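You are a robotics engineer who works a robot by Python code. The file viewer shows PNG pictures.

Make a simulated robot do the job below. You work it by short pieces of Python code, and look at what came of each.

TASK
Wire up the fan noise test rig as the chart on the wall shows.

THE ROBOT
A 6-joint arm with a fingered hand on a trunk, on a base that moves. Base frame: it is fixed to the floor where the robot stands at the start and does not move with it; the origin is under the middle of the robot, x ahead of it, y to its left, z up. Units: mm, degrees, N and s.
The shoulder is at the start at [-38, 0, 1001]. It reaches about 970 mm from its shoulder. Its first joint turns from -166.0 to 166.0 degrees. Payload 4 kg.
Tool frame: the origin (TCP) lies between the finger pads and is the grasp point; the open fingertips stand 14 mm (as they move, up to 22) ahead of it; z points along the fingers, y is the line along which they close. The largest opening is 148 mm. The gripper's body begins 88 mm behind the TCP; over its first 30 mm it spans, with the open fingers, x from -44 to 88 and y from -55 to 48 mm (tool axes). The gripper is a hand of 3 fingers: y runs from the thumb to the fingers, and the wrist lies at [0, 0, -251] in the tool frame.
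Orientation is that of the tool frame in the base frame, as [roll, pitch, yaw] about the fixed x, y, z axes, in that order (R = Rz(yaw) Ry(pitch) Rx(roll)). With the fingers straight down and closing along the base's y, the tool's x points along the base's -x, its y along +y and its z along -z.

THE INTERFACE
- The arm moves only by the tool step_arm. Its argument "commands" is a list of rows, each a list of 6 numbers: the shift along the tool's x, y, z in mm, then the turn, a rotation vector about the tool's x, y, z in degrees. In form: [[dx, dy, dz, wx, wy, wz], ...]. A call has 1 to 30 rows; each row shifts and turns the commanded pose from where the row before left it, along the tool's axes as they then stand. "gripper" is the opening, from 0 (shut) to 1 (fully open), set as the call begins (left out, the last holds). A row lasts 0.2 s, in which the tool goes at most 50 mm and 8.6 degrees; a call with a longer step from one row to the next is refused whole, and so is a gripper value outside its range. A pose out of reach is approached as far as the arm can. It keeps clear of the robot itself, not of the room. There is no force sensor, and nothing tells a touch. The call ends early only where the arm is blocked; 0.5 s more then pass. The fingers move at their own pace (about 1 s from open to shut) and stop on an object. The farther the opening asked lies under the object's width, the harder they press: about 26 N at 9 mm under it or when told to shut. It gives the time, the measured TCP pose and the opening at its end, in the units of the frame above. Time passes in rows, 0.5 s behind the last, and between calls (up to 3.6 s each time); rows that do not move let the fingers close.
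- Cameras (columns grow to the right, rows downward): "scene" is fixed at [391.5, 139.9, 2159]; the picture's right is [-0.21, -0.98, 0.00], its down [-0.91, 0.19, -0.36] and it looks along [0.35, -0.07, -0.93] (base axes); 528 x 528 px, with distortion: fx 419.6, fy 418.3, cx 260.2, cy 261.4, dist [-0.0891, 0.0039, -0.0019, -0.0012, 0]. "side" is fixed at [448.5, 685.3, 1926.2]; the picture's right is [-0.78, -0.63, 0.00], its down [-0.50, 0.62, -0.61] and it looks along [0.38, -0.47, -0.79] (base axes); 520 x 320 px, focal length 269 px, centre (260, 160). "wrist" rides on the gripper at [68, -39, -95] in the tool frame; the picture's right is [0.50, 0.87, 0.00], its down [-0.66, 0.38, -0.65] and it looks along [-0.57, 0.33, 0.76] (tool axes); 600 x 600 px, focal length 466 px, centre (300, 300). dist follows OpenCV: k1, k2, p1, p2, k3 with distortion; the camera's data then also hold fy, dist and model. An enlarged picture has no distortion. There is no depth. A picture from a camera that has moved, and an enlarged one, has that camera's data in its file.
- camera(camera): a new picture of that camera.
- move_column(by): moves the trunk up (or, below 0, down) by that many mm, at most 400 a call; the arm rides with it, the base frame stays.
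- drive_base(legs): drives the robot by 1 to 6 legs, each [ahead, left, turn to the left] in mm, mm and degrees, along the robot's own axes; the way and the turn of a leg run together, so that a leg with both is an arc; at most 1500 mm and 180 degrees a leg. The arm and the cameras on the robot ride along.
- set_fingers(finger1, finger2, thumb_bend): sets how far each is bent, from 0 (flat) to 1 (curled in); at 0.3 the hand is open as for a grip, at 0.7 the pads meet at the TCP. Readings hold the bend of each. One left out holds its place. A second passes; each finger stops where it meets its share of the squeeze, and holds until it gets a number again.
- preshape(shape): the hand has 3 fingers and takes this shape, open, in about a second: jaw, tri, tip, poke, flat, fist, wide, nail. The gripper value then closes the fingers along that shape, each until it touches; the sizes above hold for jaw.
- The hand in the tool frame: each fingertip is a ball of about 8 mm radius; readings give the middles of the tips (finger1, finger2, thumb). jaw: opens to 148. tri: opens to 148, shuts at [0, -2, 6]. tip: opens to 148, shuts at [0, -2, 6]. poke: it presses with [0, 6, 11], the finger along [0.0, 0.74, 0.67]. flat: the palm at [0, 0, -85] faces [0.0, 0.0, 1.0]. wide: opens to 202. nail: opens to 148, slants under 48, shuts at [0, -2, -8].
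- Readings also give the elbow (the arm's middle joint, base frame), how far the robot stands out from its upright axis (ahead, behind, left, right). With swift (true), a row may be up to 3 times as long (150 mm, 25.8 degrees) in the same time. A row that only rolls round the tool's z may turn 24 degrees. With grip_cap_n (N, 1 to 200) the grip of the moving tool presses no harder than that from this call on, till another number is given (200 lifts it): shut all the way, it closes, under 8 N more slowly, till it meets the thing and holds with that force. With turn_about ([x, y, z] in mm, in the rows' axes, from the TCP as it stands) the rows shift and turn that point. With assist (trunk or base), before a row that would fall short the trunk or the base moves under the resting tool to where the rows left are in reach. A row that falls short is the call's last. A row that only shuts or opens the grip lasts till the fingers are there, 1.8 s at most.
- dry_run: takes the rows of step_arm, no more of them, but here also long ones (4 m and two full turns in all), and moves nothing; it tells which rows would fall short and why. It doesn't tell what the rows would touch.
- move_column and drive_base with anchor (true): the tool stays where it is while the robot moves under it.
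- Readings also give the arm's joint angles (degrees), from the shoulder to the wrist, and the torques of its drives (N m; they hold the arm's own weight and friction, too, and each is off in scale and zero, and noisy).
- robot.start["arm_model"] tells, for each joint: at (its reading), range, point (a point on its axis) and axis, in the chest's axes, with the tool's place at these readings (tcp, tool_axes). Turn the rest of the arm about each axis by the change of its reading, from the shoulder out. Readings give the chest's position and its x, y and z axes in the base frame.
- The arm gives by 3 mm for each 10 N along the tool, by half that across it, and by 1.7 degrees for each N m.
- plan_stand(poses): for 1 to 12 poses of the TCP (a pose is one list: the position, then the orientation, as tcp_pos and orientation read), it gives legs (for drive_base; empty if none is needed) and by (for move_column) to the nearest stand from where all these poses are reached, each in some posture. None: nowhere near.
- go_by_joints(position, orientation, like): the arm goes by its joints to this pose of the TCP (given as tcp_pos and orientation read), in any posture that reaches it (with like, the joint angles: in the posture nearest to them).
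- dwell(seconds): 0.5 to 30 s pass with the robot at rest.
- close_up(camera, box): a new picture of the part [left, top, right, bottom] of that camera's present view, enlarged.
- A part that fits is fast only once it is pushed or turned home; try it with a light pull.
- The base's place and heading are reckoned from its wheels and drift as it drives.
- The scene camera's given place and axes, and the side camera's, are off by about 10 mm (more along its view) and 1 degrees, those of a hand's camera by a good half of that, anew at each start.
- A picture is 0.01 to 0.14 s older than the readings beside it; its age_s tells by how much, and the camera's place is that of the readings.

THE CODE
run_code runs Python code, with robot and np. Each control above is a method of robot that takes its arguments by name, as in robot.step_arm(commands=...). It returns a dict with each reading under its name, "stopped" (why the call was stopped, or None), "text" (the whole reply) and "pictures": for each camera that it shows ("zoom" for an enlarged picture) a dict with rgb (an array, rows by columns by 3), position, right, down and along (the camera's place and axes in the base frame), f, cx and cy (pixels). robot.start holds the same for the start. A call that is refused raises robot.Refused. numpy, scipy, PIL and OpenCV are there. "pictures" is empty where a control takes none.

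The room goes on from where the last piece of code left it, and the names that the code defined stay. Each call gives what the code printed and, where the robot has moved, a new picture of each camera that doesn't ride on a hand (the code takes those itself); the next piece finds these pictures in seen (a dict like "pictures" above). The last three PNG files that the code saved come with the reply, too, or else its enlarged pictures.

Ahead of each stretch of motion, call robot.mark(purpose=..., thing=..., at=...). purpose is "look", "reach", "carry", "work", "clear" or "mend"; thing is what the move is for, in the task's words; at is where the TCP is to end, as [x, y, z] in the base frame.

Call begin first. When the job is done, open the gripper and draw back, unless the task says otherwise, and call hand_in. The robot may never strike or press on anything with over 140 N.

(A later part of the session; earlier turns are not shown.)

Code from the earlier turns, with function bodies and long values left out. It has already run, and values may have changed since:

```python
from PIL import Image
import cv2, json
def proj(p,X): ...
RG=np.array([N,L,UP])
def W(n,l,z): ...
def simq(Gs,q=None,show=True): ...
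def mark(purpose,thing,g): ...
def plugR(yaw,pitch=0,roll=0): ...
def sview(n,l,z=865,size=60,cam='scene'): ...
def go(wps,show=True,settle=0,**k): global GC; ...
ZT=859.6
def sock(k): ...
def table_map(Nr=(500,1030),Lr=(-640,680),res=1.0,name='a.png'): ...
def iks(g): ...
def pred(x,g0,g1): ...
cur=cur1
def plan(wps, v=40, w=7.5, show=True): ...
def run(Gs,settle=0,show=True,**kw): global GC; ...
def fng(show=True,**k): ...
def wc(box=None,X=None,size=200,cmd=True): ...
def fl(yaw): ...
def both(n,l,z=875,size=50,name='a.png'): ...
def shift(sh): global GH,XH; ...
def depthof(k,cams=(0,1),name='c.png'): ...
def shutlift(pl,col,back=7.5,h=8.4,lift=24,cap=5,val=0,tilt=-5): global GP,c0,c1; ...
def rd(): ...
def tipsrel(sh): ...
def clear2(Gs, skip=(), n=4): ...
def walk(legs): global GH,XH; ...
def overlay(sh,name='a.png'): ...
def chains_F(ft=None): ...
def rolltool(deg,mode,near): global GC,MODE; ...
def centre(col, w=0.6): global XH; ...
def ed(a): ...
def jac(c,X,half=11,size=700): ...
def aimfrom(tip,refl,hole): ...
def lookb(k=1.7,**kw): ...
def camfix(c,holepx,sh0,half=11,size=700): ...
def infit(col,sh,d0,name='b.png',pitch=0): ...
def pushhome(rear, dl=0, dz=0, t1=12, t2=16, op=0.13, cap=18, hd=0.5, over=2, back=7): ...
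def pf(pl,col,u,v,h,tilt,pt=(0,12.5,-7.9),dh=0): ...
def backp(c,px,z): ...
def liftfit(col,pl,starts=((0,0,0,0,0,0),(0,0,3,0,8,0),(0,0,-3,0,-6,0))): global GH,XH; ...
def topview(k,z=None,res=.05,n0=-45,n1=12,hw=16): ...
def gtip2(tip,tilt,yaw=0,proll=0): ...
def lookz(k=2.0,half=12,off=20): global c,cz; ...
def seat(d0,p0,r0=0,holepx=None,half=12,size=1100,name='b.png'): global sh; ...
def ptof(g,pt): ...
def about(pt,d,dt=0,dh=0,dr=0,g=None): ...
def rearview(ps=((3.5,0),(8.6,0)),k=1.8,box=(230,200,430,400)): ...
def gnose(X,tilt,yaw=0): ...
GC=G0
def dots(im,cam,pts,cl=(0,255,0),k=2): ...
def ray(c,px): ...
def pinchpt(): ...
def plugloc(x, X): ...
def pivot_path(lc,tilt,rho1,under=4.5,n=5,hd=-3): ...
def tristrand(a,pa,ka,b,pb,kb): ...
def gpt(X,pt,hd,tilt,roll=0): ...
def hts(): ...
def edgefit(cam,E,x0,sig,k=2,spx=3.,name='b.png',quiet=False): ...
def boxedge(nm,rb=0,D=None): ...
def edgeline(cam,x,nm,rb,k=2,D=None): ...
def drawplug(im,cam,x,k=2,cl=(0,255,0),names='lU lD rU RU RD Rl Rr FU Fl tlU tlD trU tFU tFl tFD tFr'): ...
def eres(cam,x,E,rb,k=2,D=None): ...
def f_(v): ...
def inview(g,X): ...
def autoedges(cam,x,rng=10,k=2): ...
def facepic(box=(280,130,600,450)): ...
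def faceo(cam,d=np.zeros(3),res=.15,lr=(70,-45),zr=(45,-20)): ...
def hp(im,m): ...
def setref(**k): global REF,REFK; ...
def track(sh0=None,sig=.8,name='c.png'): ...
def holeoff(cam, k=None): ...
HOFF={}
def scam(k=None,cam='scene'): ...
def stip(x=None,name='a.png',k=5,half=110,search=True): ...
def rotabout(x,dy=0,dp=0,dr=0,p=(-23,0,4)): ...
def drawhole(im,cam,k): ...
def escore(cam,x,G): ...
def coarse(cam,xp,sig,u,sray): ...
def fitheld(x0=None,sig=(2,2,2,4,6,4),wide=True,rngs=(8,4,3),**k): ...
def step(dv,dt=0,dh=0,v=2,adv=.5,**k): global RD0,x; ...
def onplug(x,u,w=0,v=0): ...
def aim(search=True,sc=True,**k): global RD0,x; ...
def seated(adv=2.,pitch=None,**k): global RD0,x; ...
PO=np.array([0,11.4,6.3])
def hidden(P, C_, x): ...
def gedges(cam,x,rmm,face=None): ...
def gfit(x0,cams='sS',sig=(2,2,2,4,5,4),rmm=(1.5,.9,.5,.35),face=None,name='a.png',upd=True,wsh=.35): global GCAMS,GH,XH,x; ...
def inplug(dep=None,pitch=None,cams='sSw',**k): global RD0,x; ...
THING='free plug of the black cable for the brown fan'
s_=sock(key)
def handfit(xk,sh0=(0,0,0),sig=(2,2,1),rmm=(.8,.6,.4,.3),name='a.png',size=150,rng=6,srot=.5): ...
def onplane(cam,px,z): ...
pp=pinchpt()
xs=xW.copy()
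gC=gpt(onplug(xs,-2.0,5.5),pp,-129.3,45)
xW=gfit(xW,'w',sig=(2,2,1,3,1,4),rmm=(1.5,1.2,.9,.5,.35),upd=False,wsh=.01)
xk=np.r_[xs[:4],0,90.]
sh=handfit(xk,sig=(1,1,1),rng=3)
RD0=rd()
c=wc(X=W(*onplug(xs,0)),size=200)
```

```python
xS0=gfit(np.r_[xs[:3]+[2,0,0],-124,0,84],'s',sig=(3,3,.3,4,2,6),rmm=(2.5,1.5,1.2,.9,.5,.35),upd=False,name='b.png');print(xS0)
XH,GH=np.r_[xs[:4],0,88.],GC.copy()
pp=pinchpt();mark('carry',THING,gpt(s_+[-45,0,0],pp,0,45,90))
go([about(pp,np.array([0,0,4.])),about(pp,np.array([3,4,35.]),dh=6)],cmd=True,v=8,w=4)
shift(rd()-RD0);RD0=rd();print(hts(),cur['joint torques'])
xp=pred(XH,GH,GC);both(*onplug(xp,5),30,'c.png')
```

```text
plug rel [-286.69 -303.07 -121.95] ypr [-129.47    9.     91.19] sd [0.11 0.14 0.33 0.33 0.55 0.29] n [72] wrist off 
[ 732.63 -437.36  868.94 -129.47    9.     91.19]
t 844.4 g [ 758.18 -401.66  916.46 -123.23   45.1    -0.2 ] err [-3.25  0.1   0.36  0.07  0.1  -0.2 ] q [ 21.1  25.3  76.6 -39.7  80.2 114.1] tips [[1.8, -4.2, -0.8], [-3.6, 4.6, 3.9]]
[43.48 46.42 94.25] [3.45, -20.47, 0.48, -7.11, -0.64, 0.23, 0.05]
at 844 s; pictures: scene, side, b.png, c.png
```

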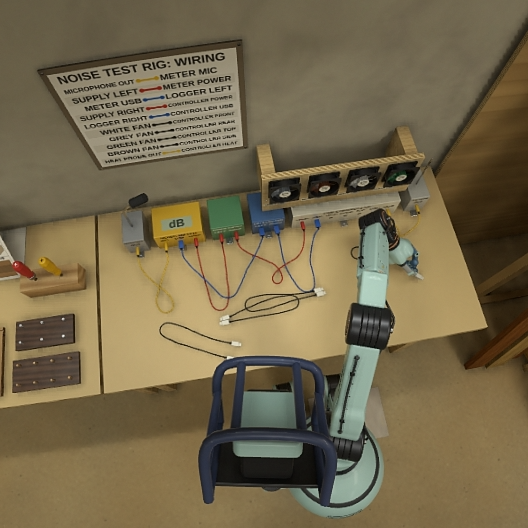

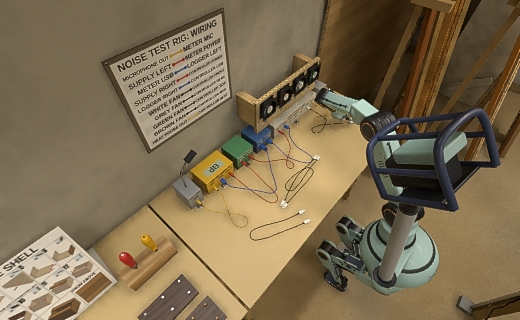

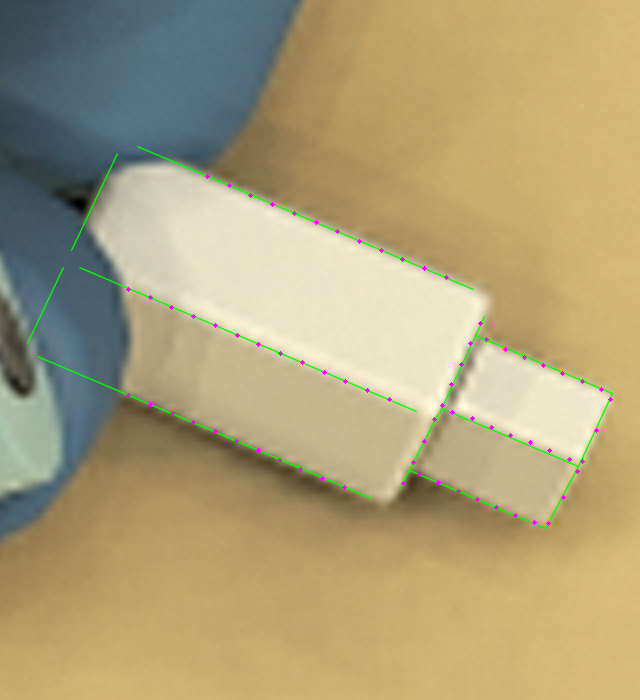

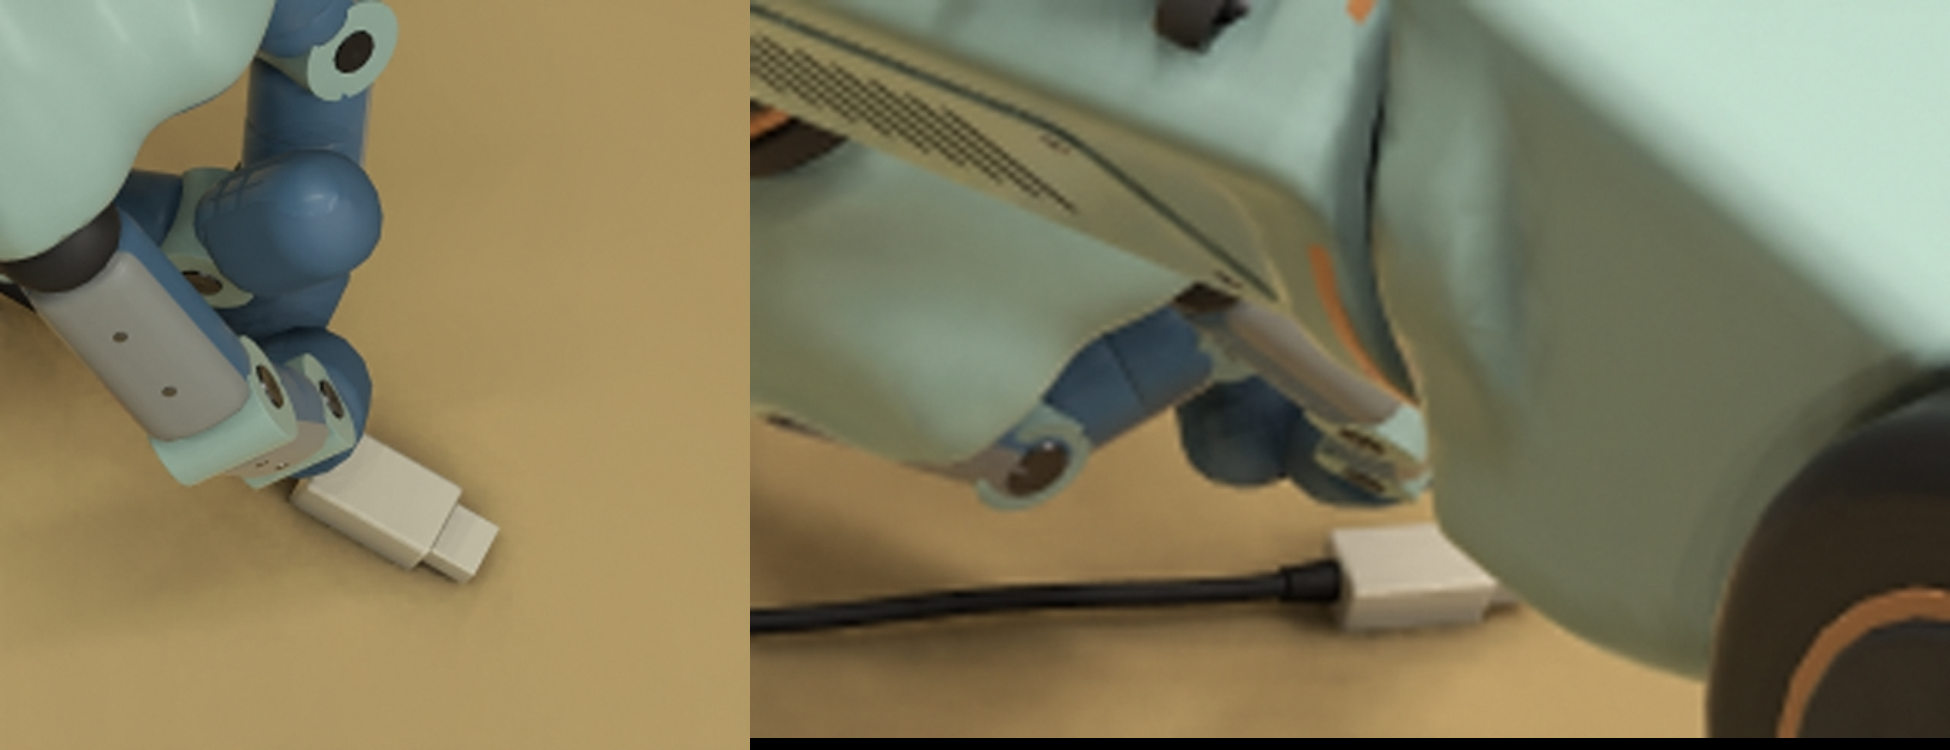

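```python
t=table_map(Nr=(660,1030),Lr=(-560,60),res=.4,name='a.png')
both(845,-290,863,60,'b.png')
xk=gfit(np.r_[726,-440,ZT+4.5,-137,0,0],'s',sig=(5,5,.1,8,.3,.5),rmm=(3,2,1.5,.9,.5,.35),upd=False,name='c.png');print(xk)
```

```text
plug rel [-288.29 -307.42 -126.79] ypr [-132.75    0.03    2.48] sd [0.06 0.06 0.12 0.21 0.28 0.65] n [79] wrist off 
[ 731.02 -441.71  864.1  -132.75    0.03    2.48]
at 844 s; pictures: a.png, b.png, c.png
```

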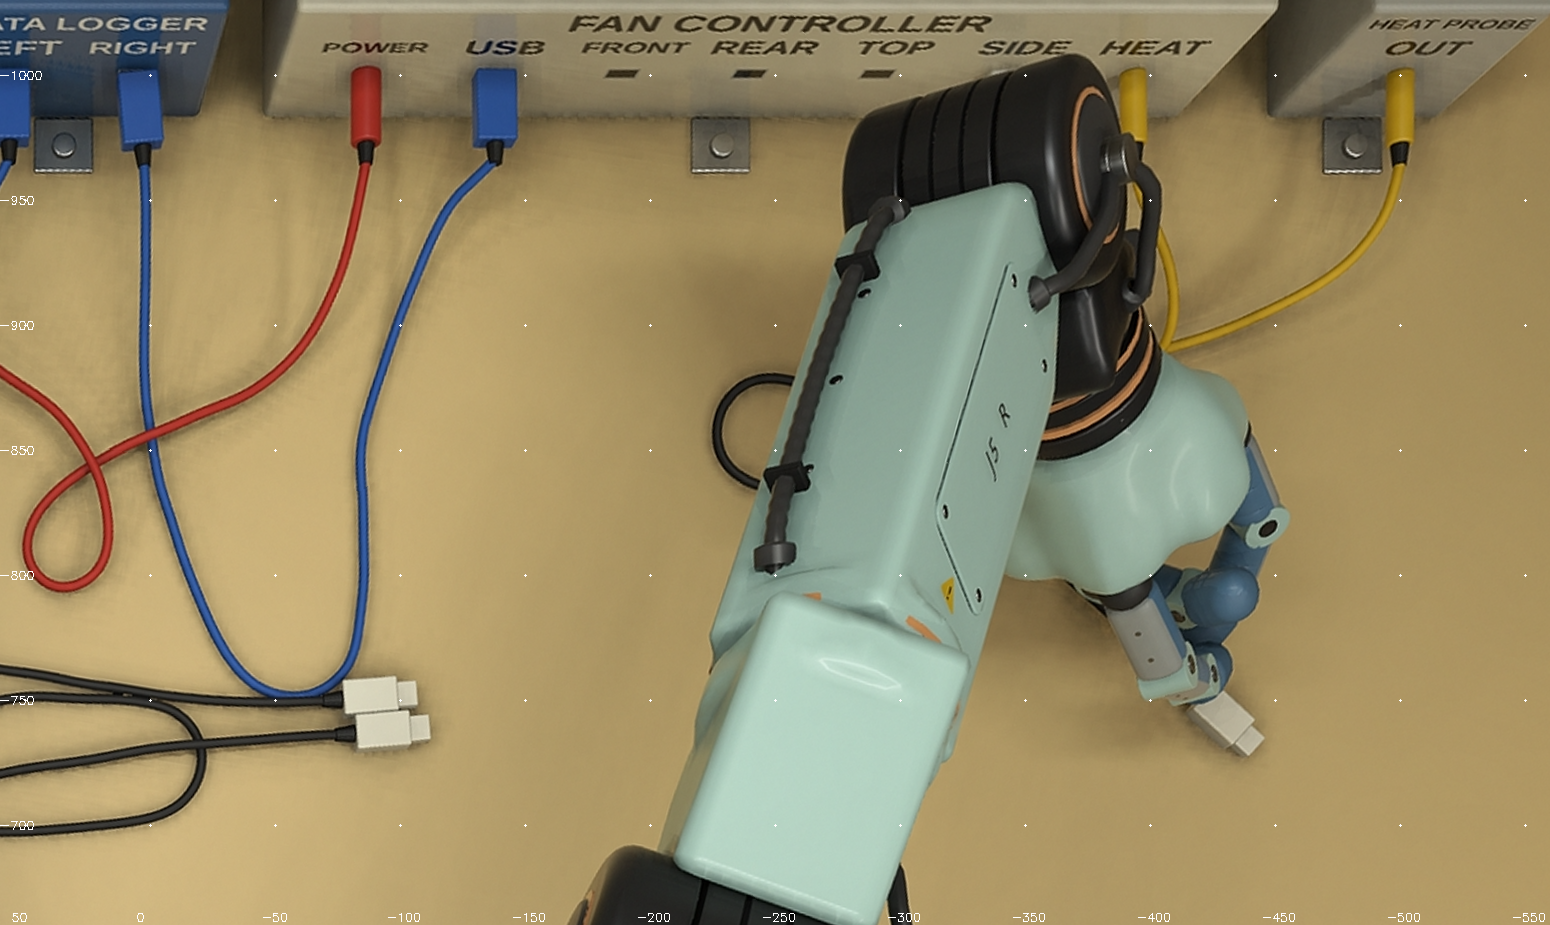

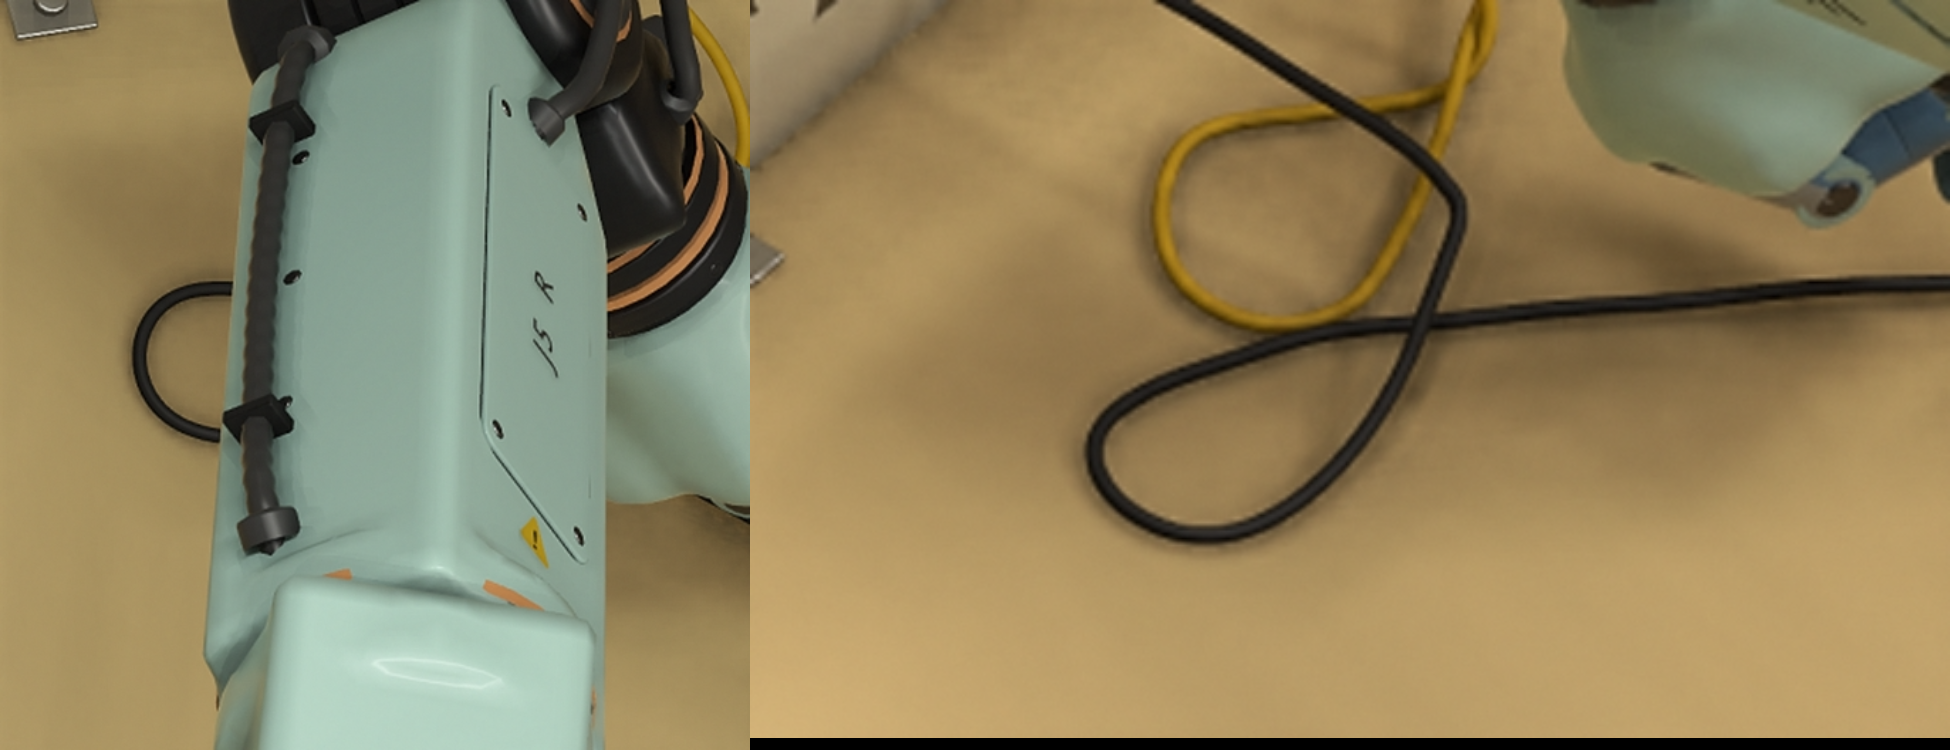

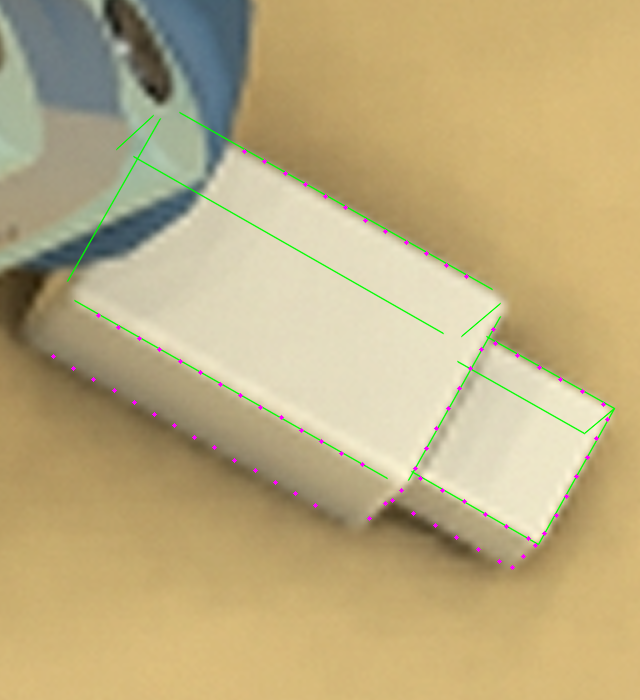

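```python
xk[4:]=0;xk[2]=ZT+4.5;xs=xk.copy()
gA=gpt(onplug(xk,9,6.3),PO,xk[3],45);mark('mend',THING,gA)
fng(a=.62,b=.62)
shift(rd()-RD0);RD0=rd();sh=handfit(xk,sig=(2,2,1),rng=5);shift(sh);print(rd(),clear2([gA]),iks(gA))
```

```text
t 845.4 bend [0.63, 0.62, 1.0] [[18.3, 10.4, 6.5], [-18.6, 10.9, 5.5], [0.1, 27.0, -41.4]] w 38.9
hand shift [-0.93  1.98 -0.73] rot [-0.13 -0.81  0.02] ray [-0.77 -0.43 -0.48] n 69
[-2.85 -0.33  0.59] [(1.5, 'table', 'f1tip'), (2.5, 'table', 'f2tip'), (3.8, 'table', 'thpip'), (30.3, 'table', 'cam')] [[23, 32, 71, -37, 84, 120], [23, 32, 71, 143, -84, -60]]
at 845 s; pictures: scene, side, a.png
```

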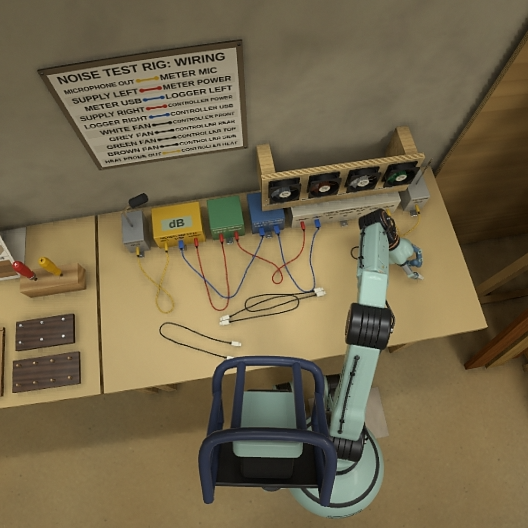

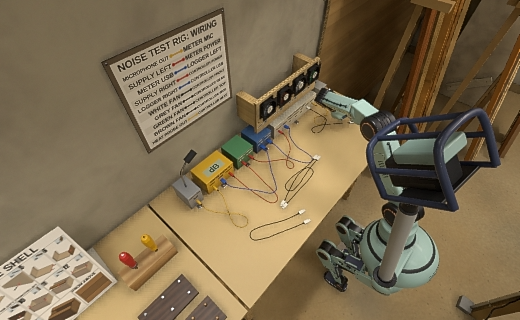

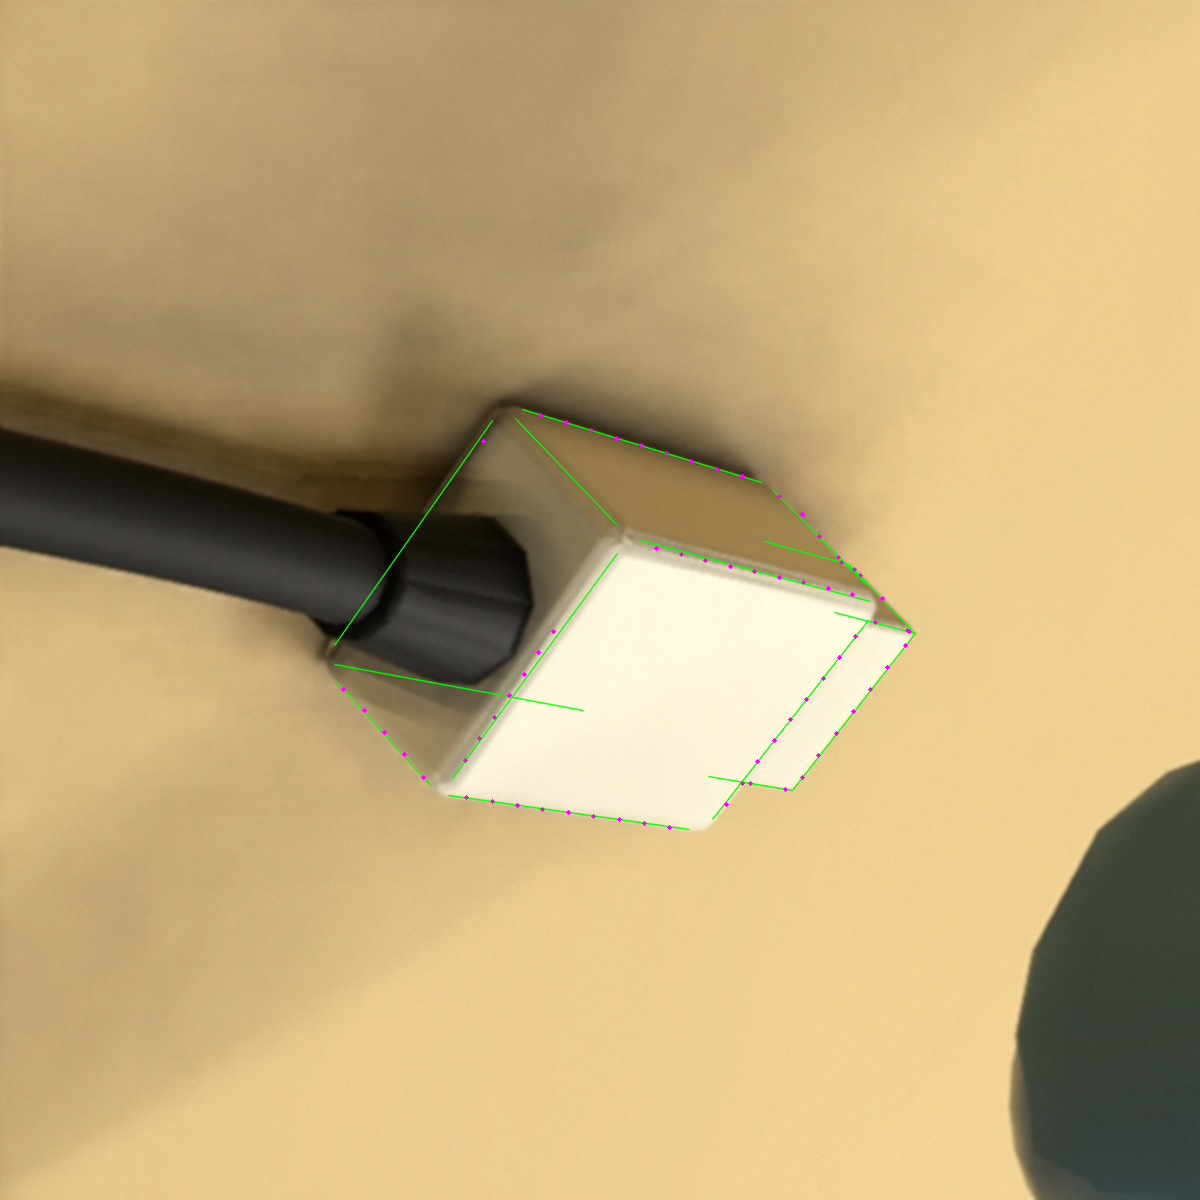

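```python
def rel(xs): return np.array([plugloc(xs,p+s_)+[30,0,0] for p in tipsrel(np.zeros(3))[:2]]).round(1).tolist()
def sync():
    global RD0
    shift(rd()-RD0);RD0=rd()
pp=pinchpt();RD0=rd()
gA=gpt(onplug(xk,8.5,6.0),pp,xk[3],45)
go([gpt(onplug(xk,7,20),pp,xk[3]+2,45),gA],cmd=True,v=14,w=6,grip_cap_n=26);sync()
sh=handfit(xk,sig=(1,1,1),rng=3);shift(sh);RD0=rd();print(hts(),rel(xk),cur['joint torques'])
```

```text
t 846.7 g [ 750.   -420.61  877.96 -132.53   44.9    -0.3 ] err [-3.95 -3.49  0.19  0.21 -0.1  -0.3 ] q [ 23.6  32.   71.3 -37.   83.4 119. ] tips [[20.3, 11.0, 5.8], [-18.6, 10.9, 5.5]]
hand shift [0.49 0.61 0.51] rot [-0.2  -0.31  0.33] ray [-0.91 -0.27 -0.31] n 39
[10.95 11.3  53.73] [[9.4, 20.4, 6.3], [9.1, -18.5, 6.4]] [4.41, -22.21, 0.73, -6.34, -0.73, 0.25, 0.05]
at 847 s; pictures: scene, side, a.png
```

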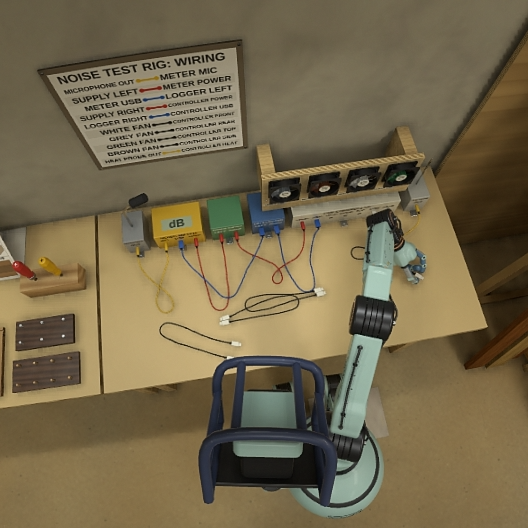

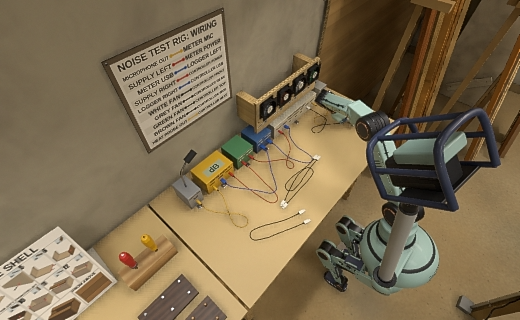

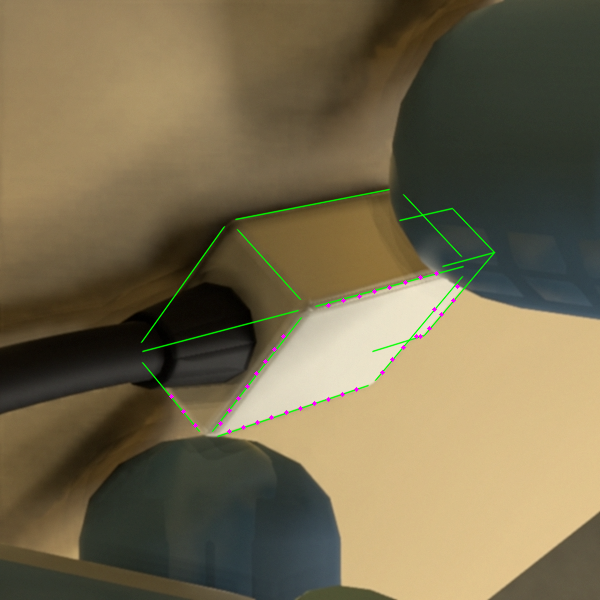

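```python
fng(a=.69,b=.69);sync();print(hts(),rel(xk),cur['joint torques'])
x=gfit(xk,'sw',sig=(1.5,1.5,.5,3,3,3),rmm=(1.5,1.2,.9,.5,.35));print(x,rel(x))
```

```text
t 847.9 bend [0.65, 0.65, 1.0] [[13.1, 7.3, 8.7], [-12.6, 6.8, 8.8], [-0.1, 27.3, -38.2]] w 38.4
[10.68 10.35 58.  ] [[8.9, 13.2, 5.9], [8.6, -12.5, 5.5]] [2.23, -16.8, 0.42, -4.41, 1.07, -0.47, 0.11]
plug rel [-288.39 -307.2  -126.49] ypr [-132.78   -0.19    2.81] sd [0.1  0.15 0.33 0.24 0.2  0.63] n [44, 20] wrist off [-0.13 -0.11  0.21]
[ 730.92 -441.49  864.4  -132.78   -0.19    2.81] [[9.0, 13.7, 4.9], [8.7, -12.0, 5.7]]
at 848 s; pictures: scene, side, a.png
```

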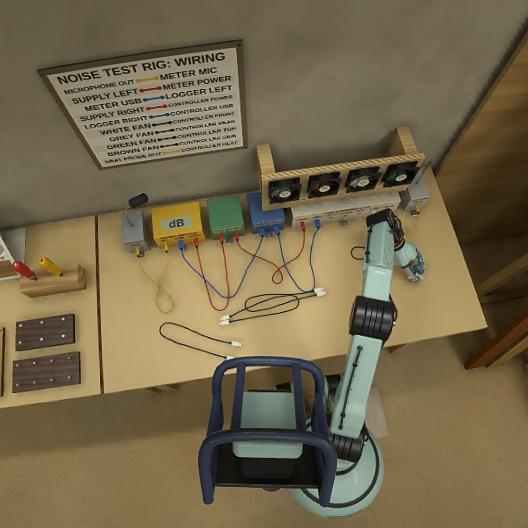

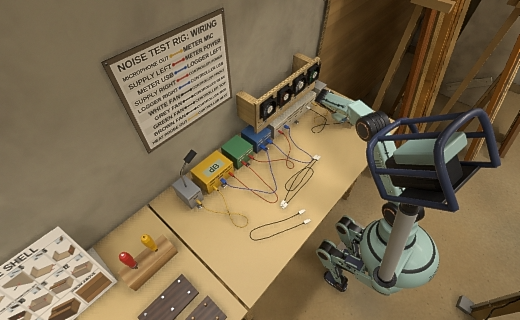

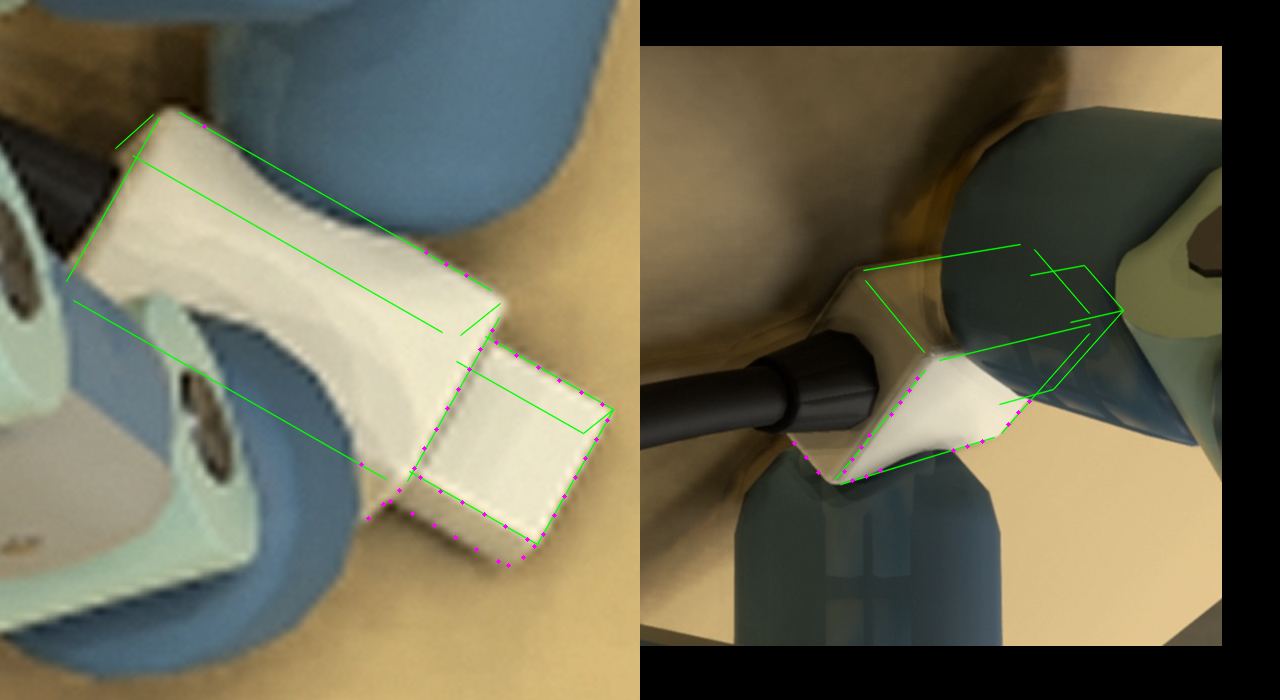

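```python
key='c_front';s_=sock(key)
pp=pinchpt();mark('carry',THING,gpt(s_+[-40,0,4],pp,0,45))
go([about(pp,np.array([0,0,5.])),about(pp,np.array([0,2,24.]),dh=4)],cmd=True,v=7,w=4);sync();print(hts(),cur['joint torques'])
xp=pred(XH,GH,GC);xp[2]-=2.5;x=gfit(xp,'sw',sig=(2,2,2,4,6,4),rmm=(2.5,1.5,1.2,.9,.5,.35),wsh=1);print(x,rel(x))
```

```text
t 849.5 g [ 748.85 -417.71  904.16 -128.73   45.1    -0.2 ] err [-3.89 -2.49 -1.82  0.01  0.1  -0.2 ] q [ 23.2  28.4  73.5 -38.3  82.3 116.1] tips [[13.0, 2.5, 8.8], [-12.7, 3.1, 9.2]]
[29.11 29.35 79.9 ] [3.69, -21.32, 0.57, -7.09, -0.65, 0.28, 0.06]
plug rel [-253.22 -260.75  -16.4 ] ypr [-128.05   -0.8    -1.5 ] sd [0.24 0.4  0.87 0.32 0.22 0.54] n [31, 28] wrist off [ 2.41  2.56 -0.11]
[ 731.13 -440.17  883.25 -128.05   -0.8    -1.5 ] [[5.4, 13.8, 5.2], [5.8, -11.9, 4.7]]
at 849 s; pictures: scene, side, a.png
```

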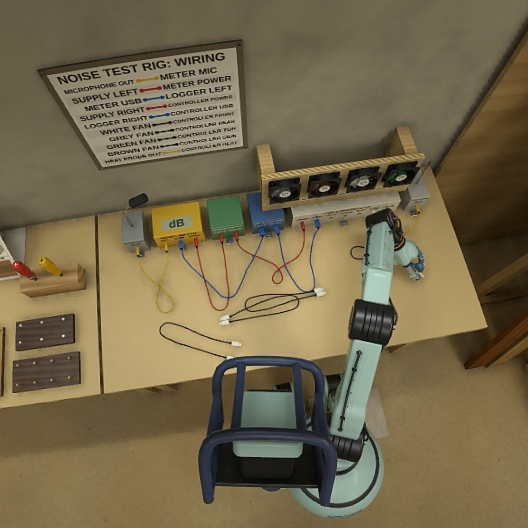

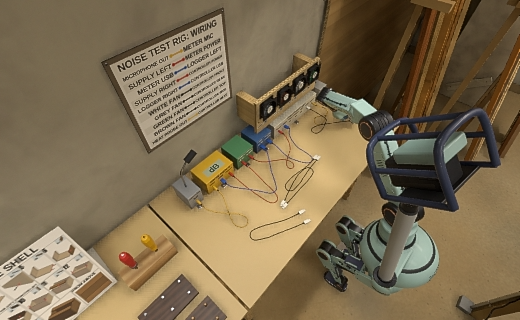

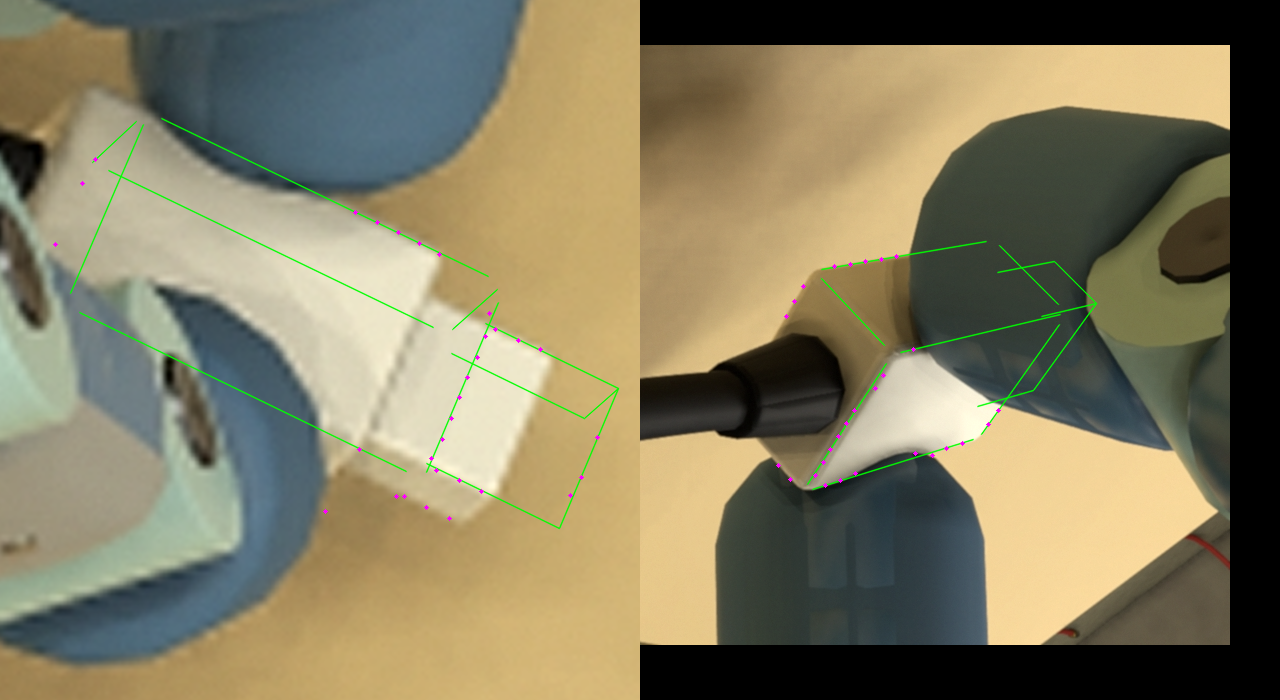

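```python
x1=x.copy();x1[:3]+=RG@plugR(*x[3:])@[-4.2,0,0]
x=gfit(x1,'sw',sig=(2,2,2,4,6,4),rmm=(1.5,1.2,.9,.5,.35),wsh=1);print(x,rel(x))
V=[]
for k in ('c_front','c_rear','c_top','f_grey','f_brown','f_white','f_green'):
    row=[]
    for nm in ('scene','side'):
        c_=sview(*sock(k),14,nm);o,sc=holeoff(c_,k);px=c_['f']/np.linalg.norm(W(*sock(k))-c_['position']);print(k,nm,o,round(float(sc),2),'px/mm',round(px,1),HOFF.get((k,nm)))
        p=proj(c_,W(*sock(k))).astype(int);im=np.pad(c_['rgb'],((200,200),(200,200),(0,0)))[p[1]+80:p[1]+320,p[0]+70:p[0]+330].copy()
        cv2.circle(im,(int(130+o[0]),int(120+o[1])),2,(255,0,0),-1);row.append(im)
    V.append(np.vstack(row))
Image.fromarray(np.hstack(V)).save('b.png');print(HOFF)
```

```text
plug rel [-250.62 -257.97  -16.94] ypr [-127.54   -0.73   -1.09] sd [0.23 0.39 0.85 0.22 0.23 0.53] n [52, 27] wrist off [-0.01 -0.36  0.44]
[ 733.74 -437.39  882.71 -127.54   -0.73   -1.09] [[9.3, 13.6, 5.7], [9.5, -12.1, 5.4]]
c_front scene [0.2 0. ] 0.98 px/mm 4.1 None
c_front side [-0.4  0.2] 0.97 px/mm 2.9 None
c_rear scene [-0.4  0.2] 0.98 px/mm 4.1 None
c_rear side [-0.6  0.4] 0.96 px/mm 2.9 None
c_top scene [ 0.  -0.4] 0.98 px/mm 4.1 None
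c_top side [-1.2  0.4] 0.96 px/mm 2.8 None
f_grey scene [-0.6 -1.4] 0.42 px/mm 4.4 None
f_grey side [-0.4  0.4] 0.65 px/mm 3.2 None
f_brown scene [ 2.4 -2. ] 0.34 px/mm 4.4 None
f_brown side [ 0.8 -0.6] 0.62 px/mm 3.1 None
f_white scene [ 5.8 -2.8] 0.35 px/mm 4.3 None
f_white side [0.4 0. ] 0.81 px/mm 2.9 None
f_green scene [ 3.4 -2.4] 0.38 px/mm 4.2 None
f_green side [ 0.4 -1.2] 0.99 px/mm 2.8 None
{('c_side', 'scene'): array([0. , 0.2]), ('c_side', 'side'): array([-1.2,  0.4])}
at 849 s; pictures: a.png, b.png
```

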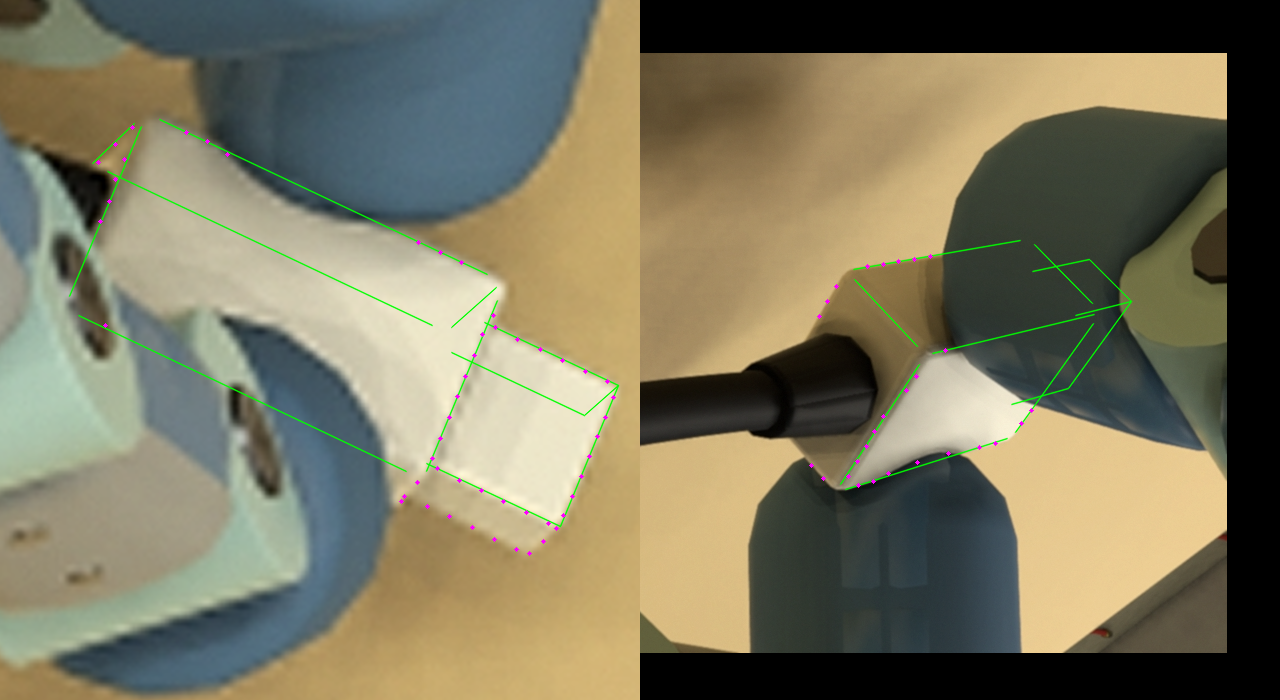

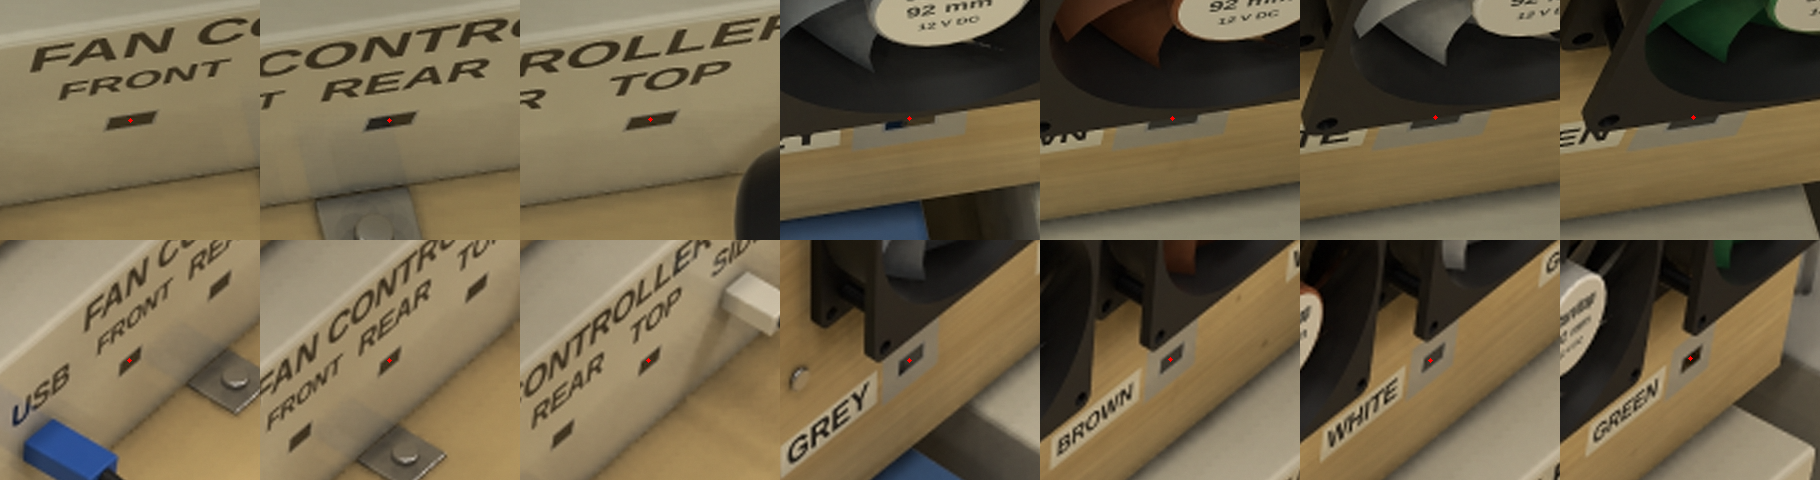

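```python
for k in ('c_front','c_rear','c_top','f_grey','f_brown','f_white','f_green'):
    for nm in ('scene','side'):
        if k[0]=='c' or nm=='side': HOFF[k,nm]=holeoff(sview(*sock(k),14,nm),k)[0]
RD0=rd()
wp=[gtip2(np.array([712,-400,945.]),45,-98),gtip2(np.array([790,-245,965.]),45,-32),gtip2(np.array([925,-183,938.]),45,-3),gtip2(s_+[-9,0,3],45,0)]
mark('carry',THING,wp[-1])
Gs,ok=plan(wp,v=26,w=7);simq(Gs);print(clear2(Gs),wp[-1])
if ok: run(Gs)
sync();xp=pred(XH,GH,GC);print(xp[:3]-s_,xp[3:])
both(*onplug(xp,10),40,'c.png')
```

```text
24 rows 1 0 every row is in reach []
n 24 end q [ 16.   9. 102.  49.  18. -55.] min [ 15. -17.  78. -51.  15. -55.] max [ 23.  25. 125.  49.  80. 115.] step [ 1.  7.  8. 19.  5. 23.] err 0.0
[(17.6, 'c_usb', 'f1tipdip'), (20.2, 'device', 'f2tip'), (20.3, 'device', 'f1tip'), (29.7, 'table', 'f1tip')] [ 946.1  -178.89  923.82   -1.22   45.      1.09]
t 854.7 g [ 943.17 -180.2   921.46   -1.33   45.      1.1 ] err [-2.93 -1.31 -2.36 -0.11  0.    0.01] q [ 16.1   9.2 102.   50.1  17.7 -55.8] tips [[6.8, 1.7, 5.1], [-7.1, 1.9, 5.9]]
[-8.49  1.64  0.36] [-0.   -0.71 -0.  ]
at 855 s; pictures: scene, side, c.png
```

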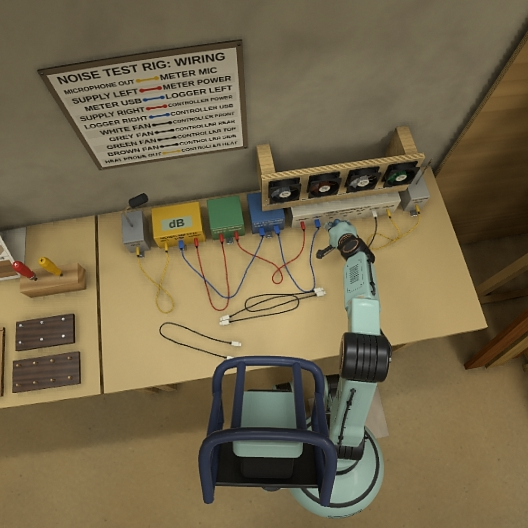

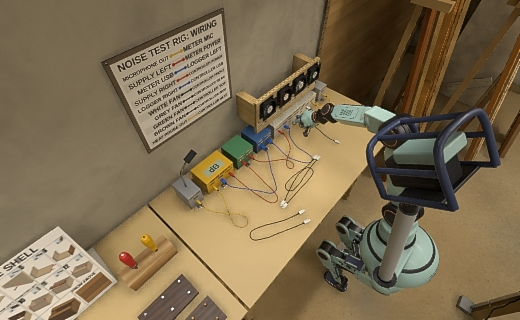

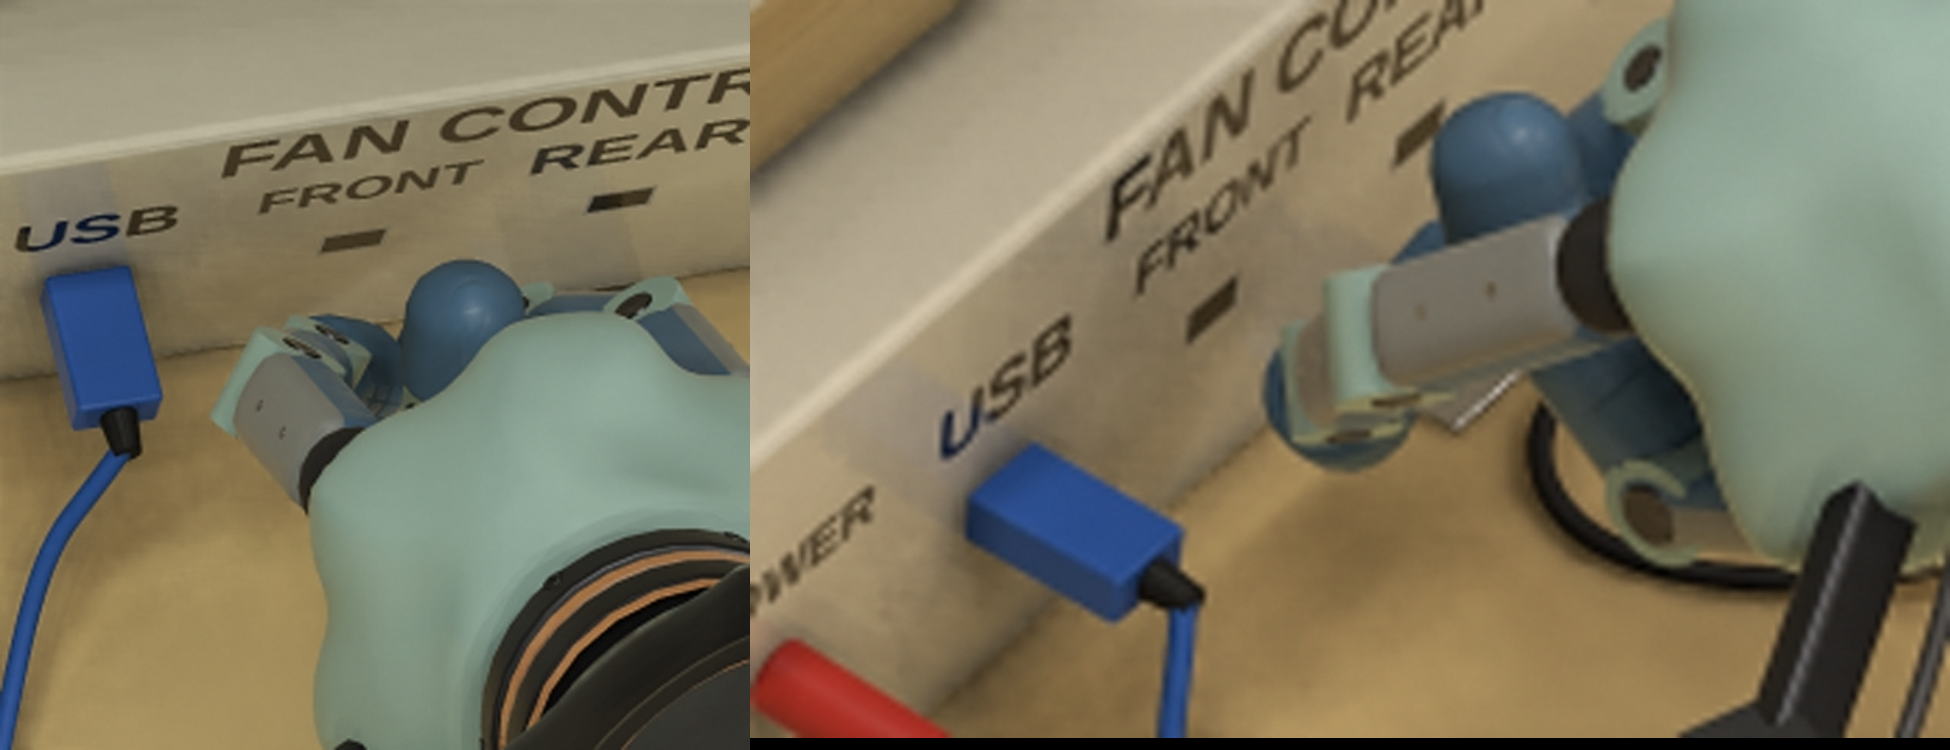

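```python
t=table_map(Nr=(620,1030),Lr=(-600,60),res=.42,name='a.png')
c=sview(800,-340,863,110,'side');Image.fromarray(cv2.resize(c['rgb'],None,fx=3,fy=3,interpolation=cv2.INTER_CUBIC)).save('b.png')
```

```text
at 855 s; pictures: a.png, b.png
```

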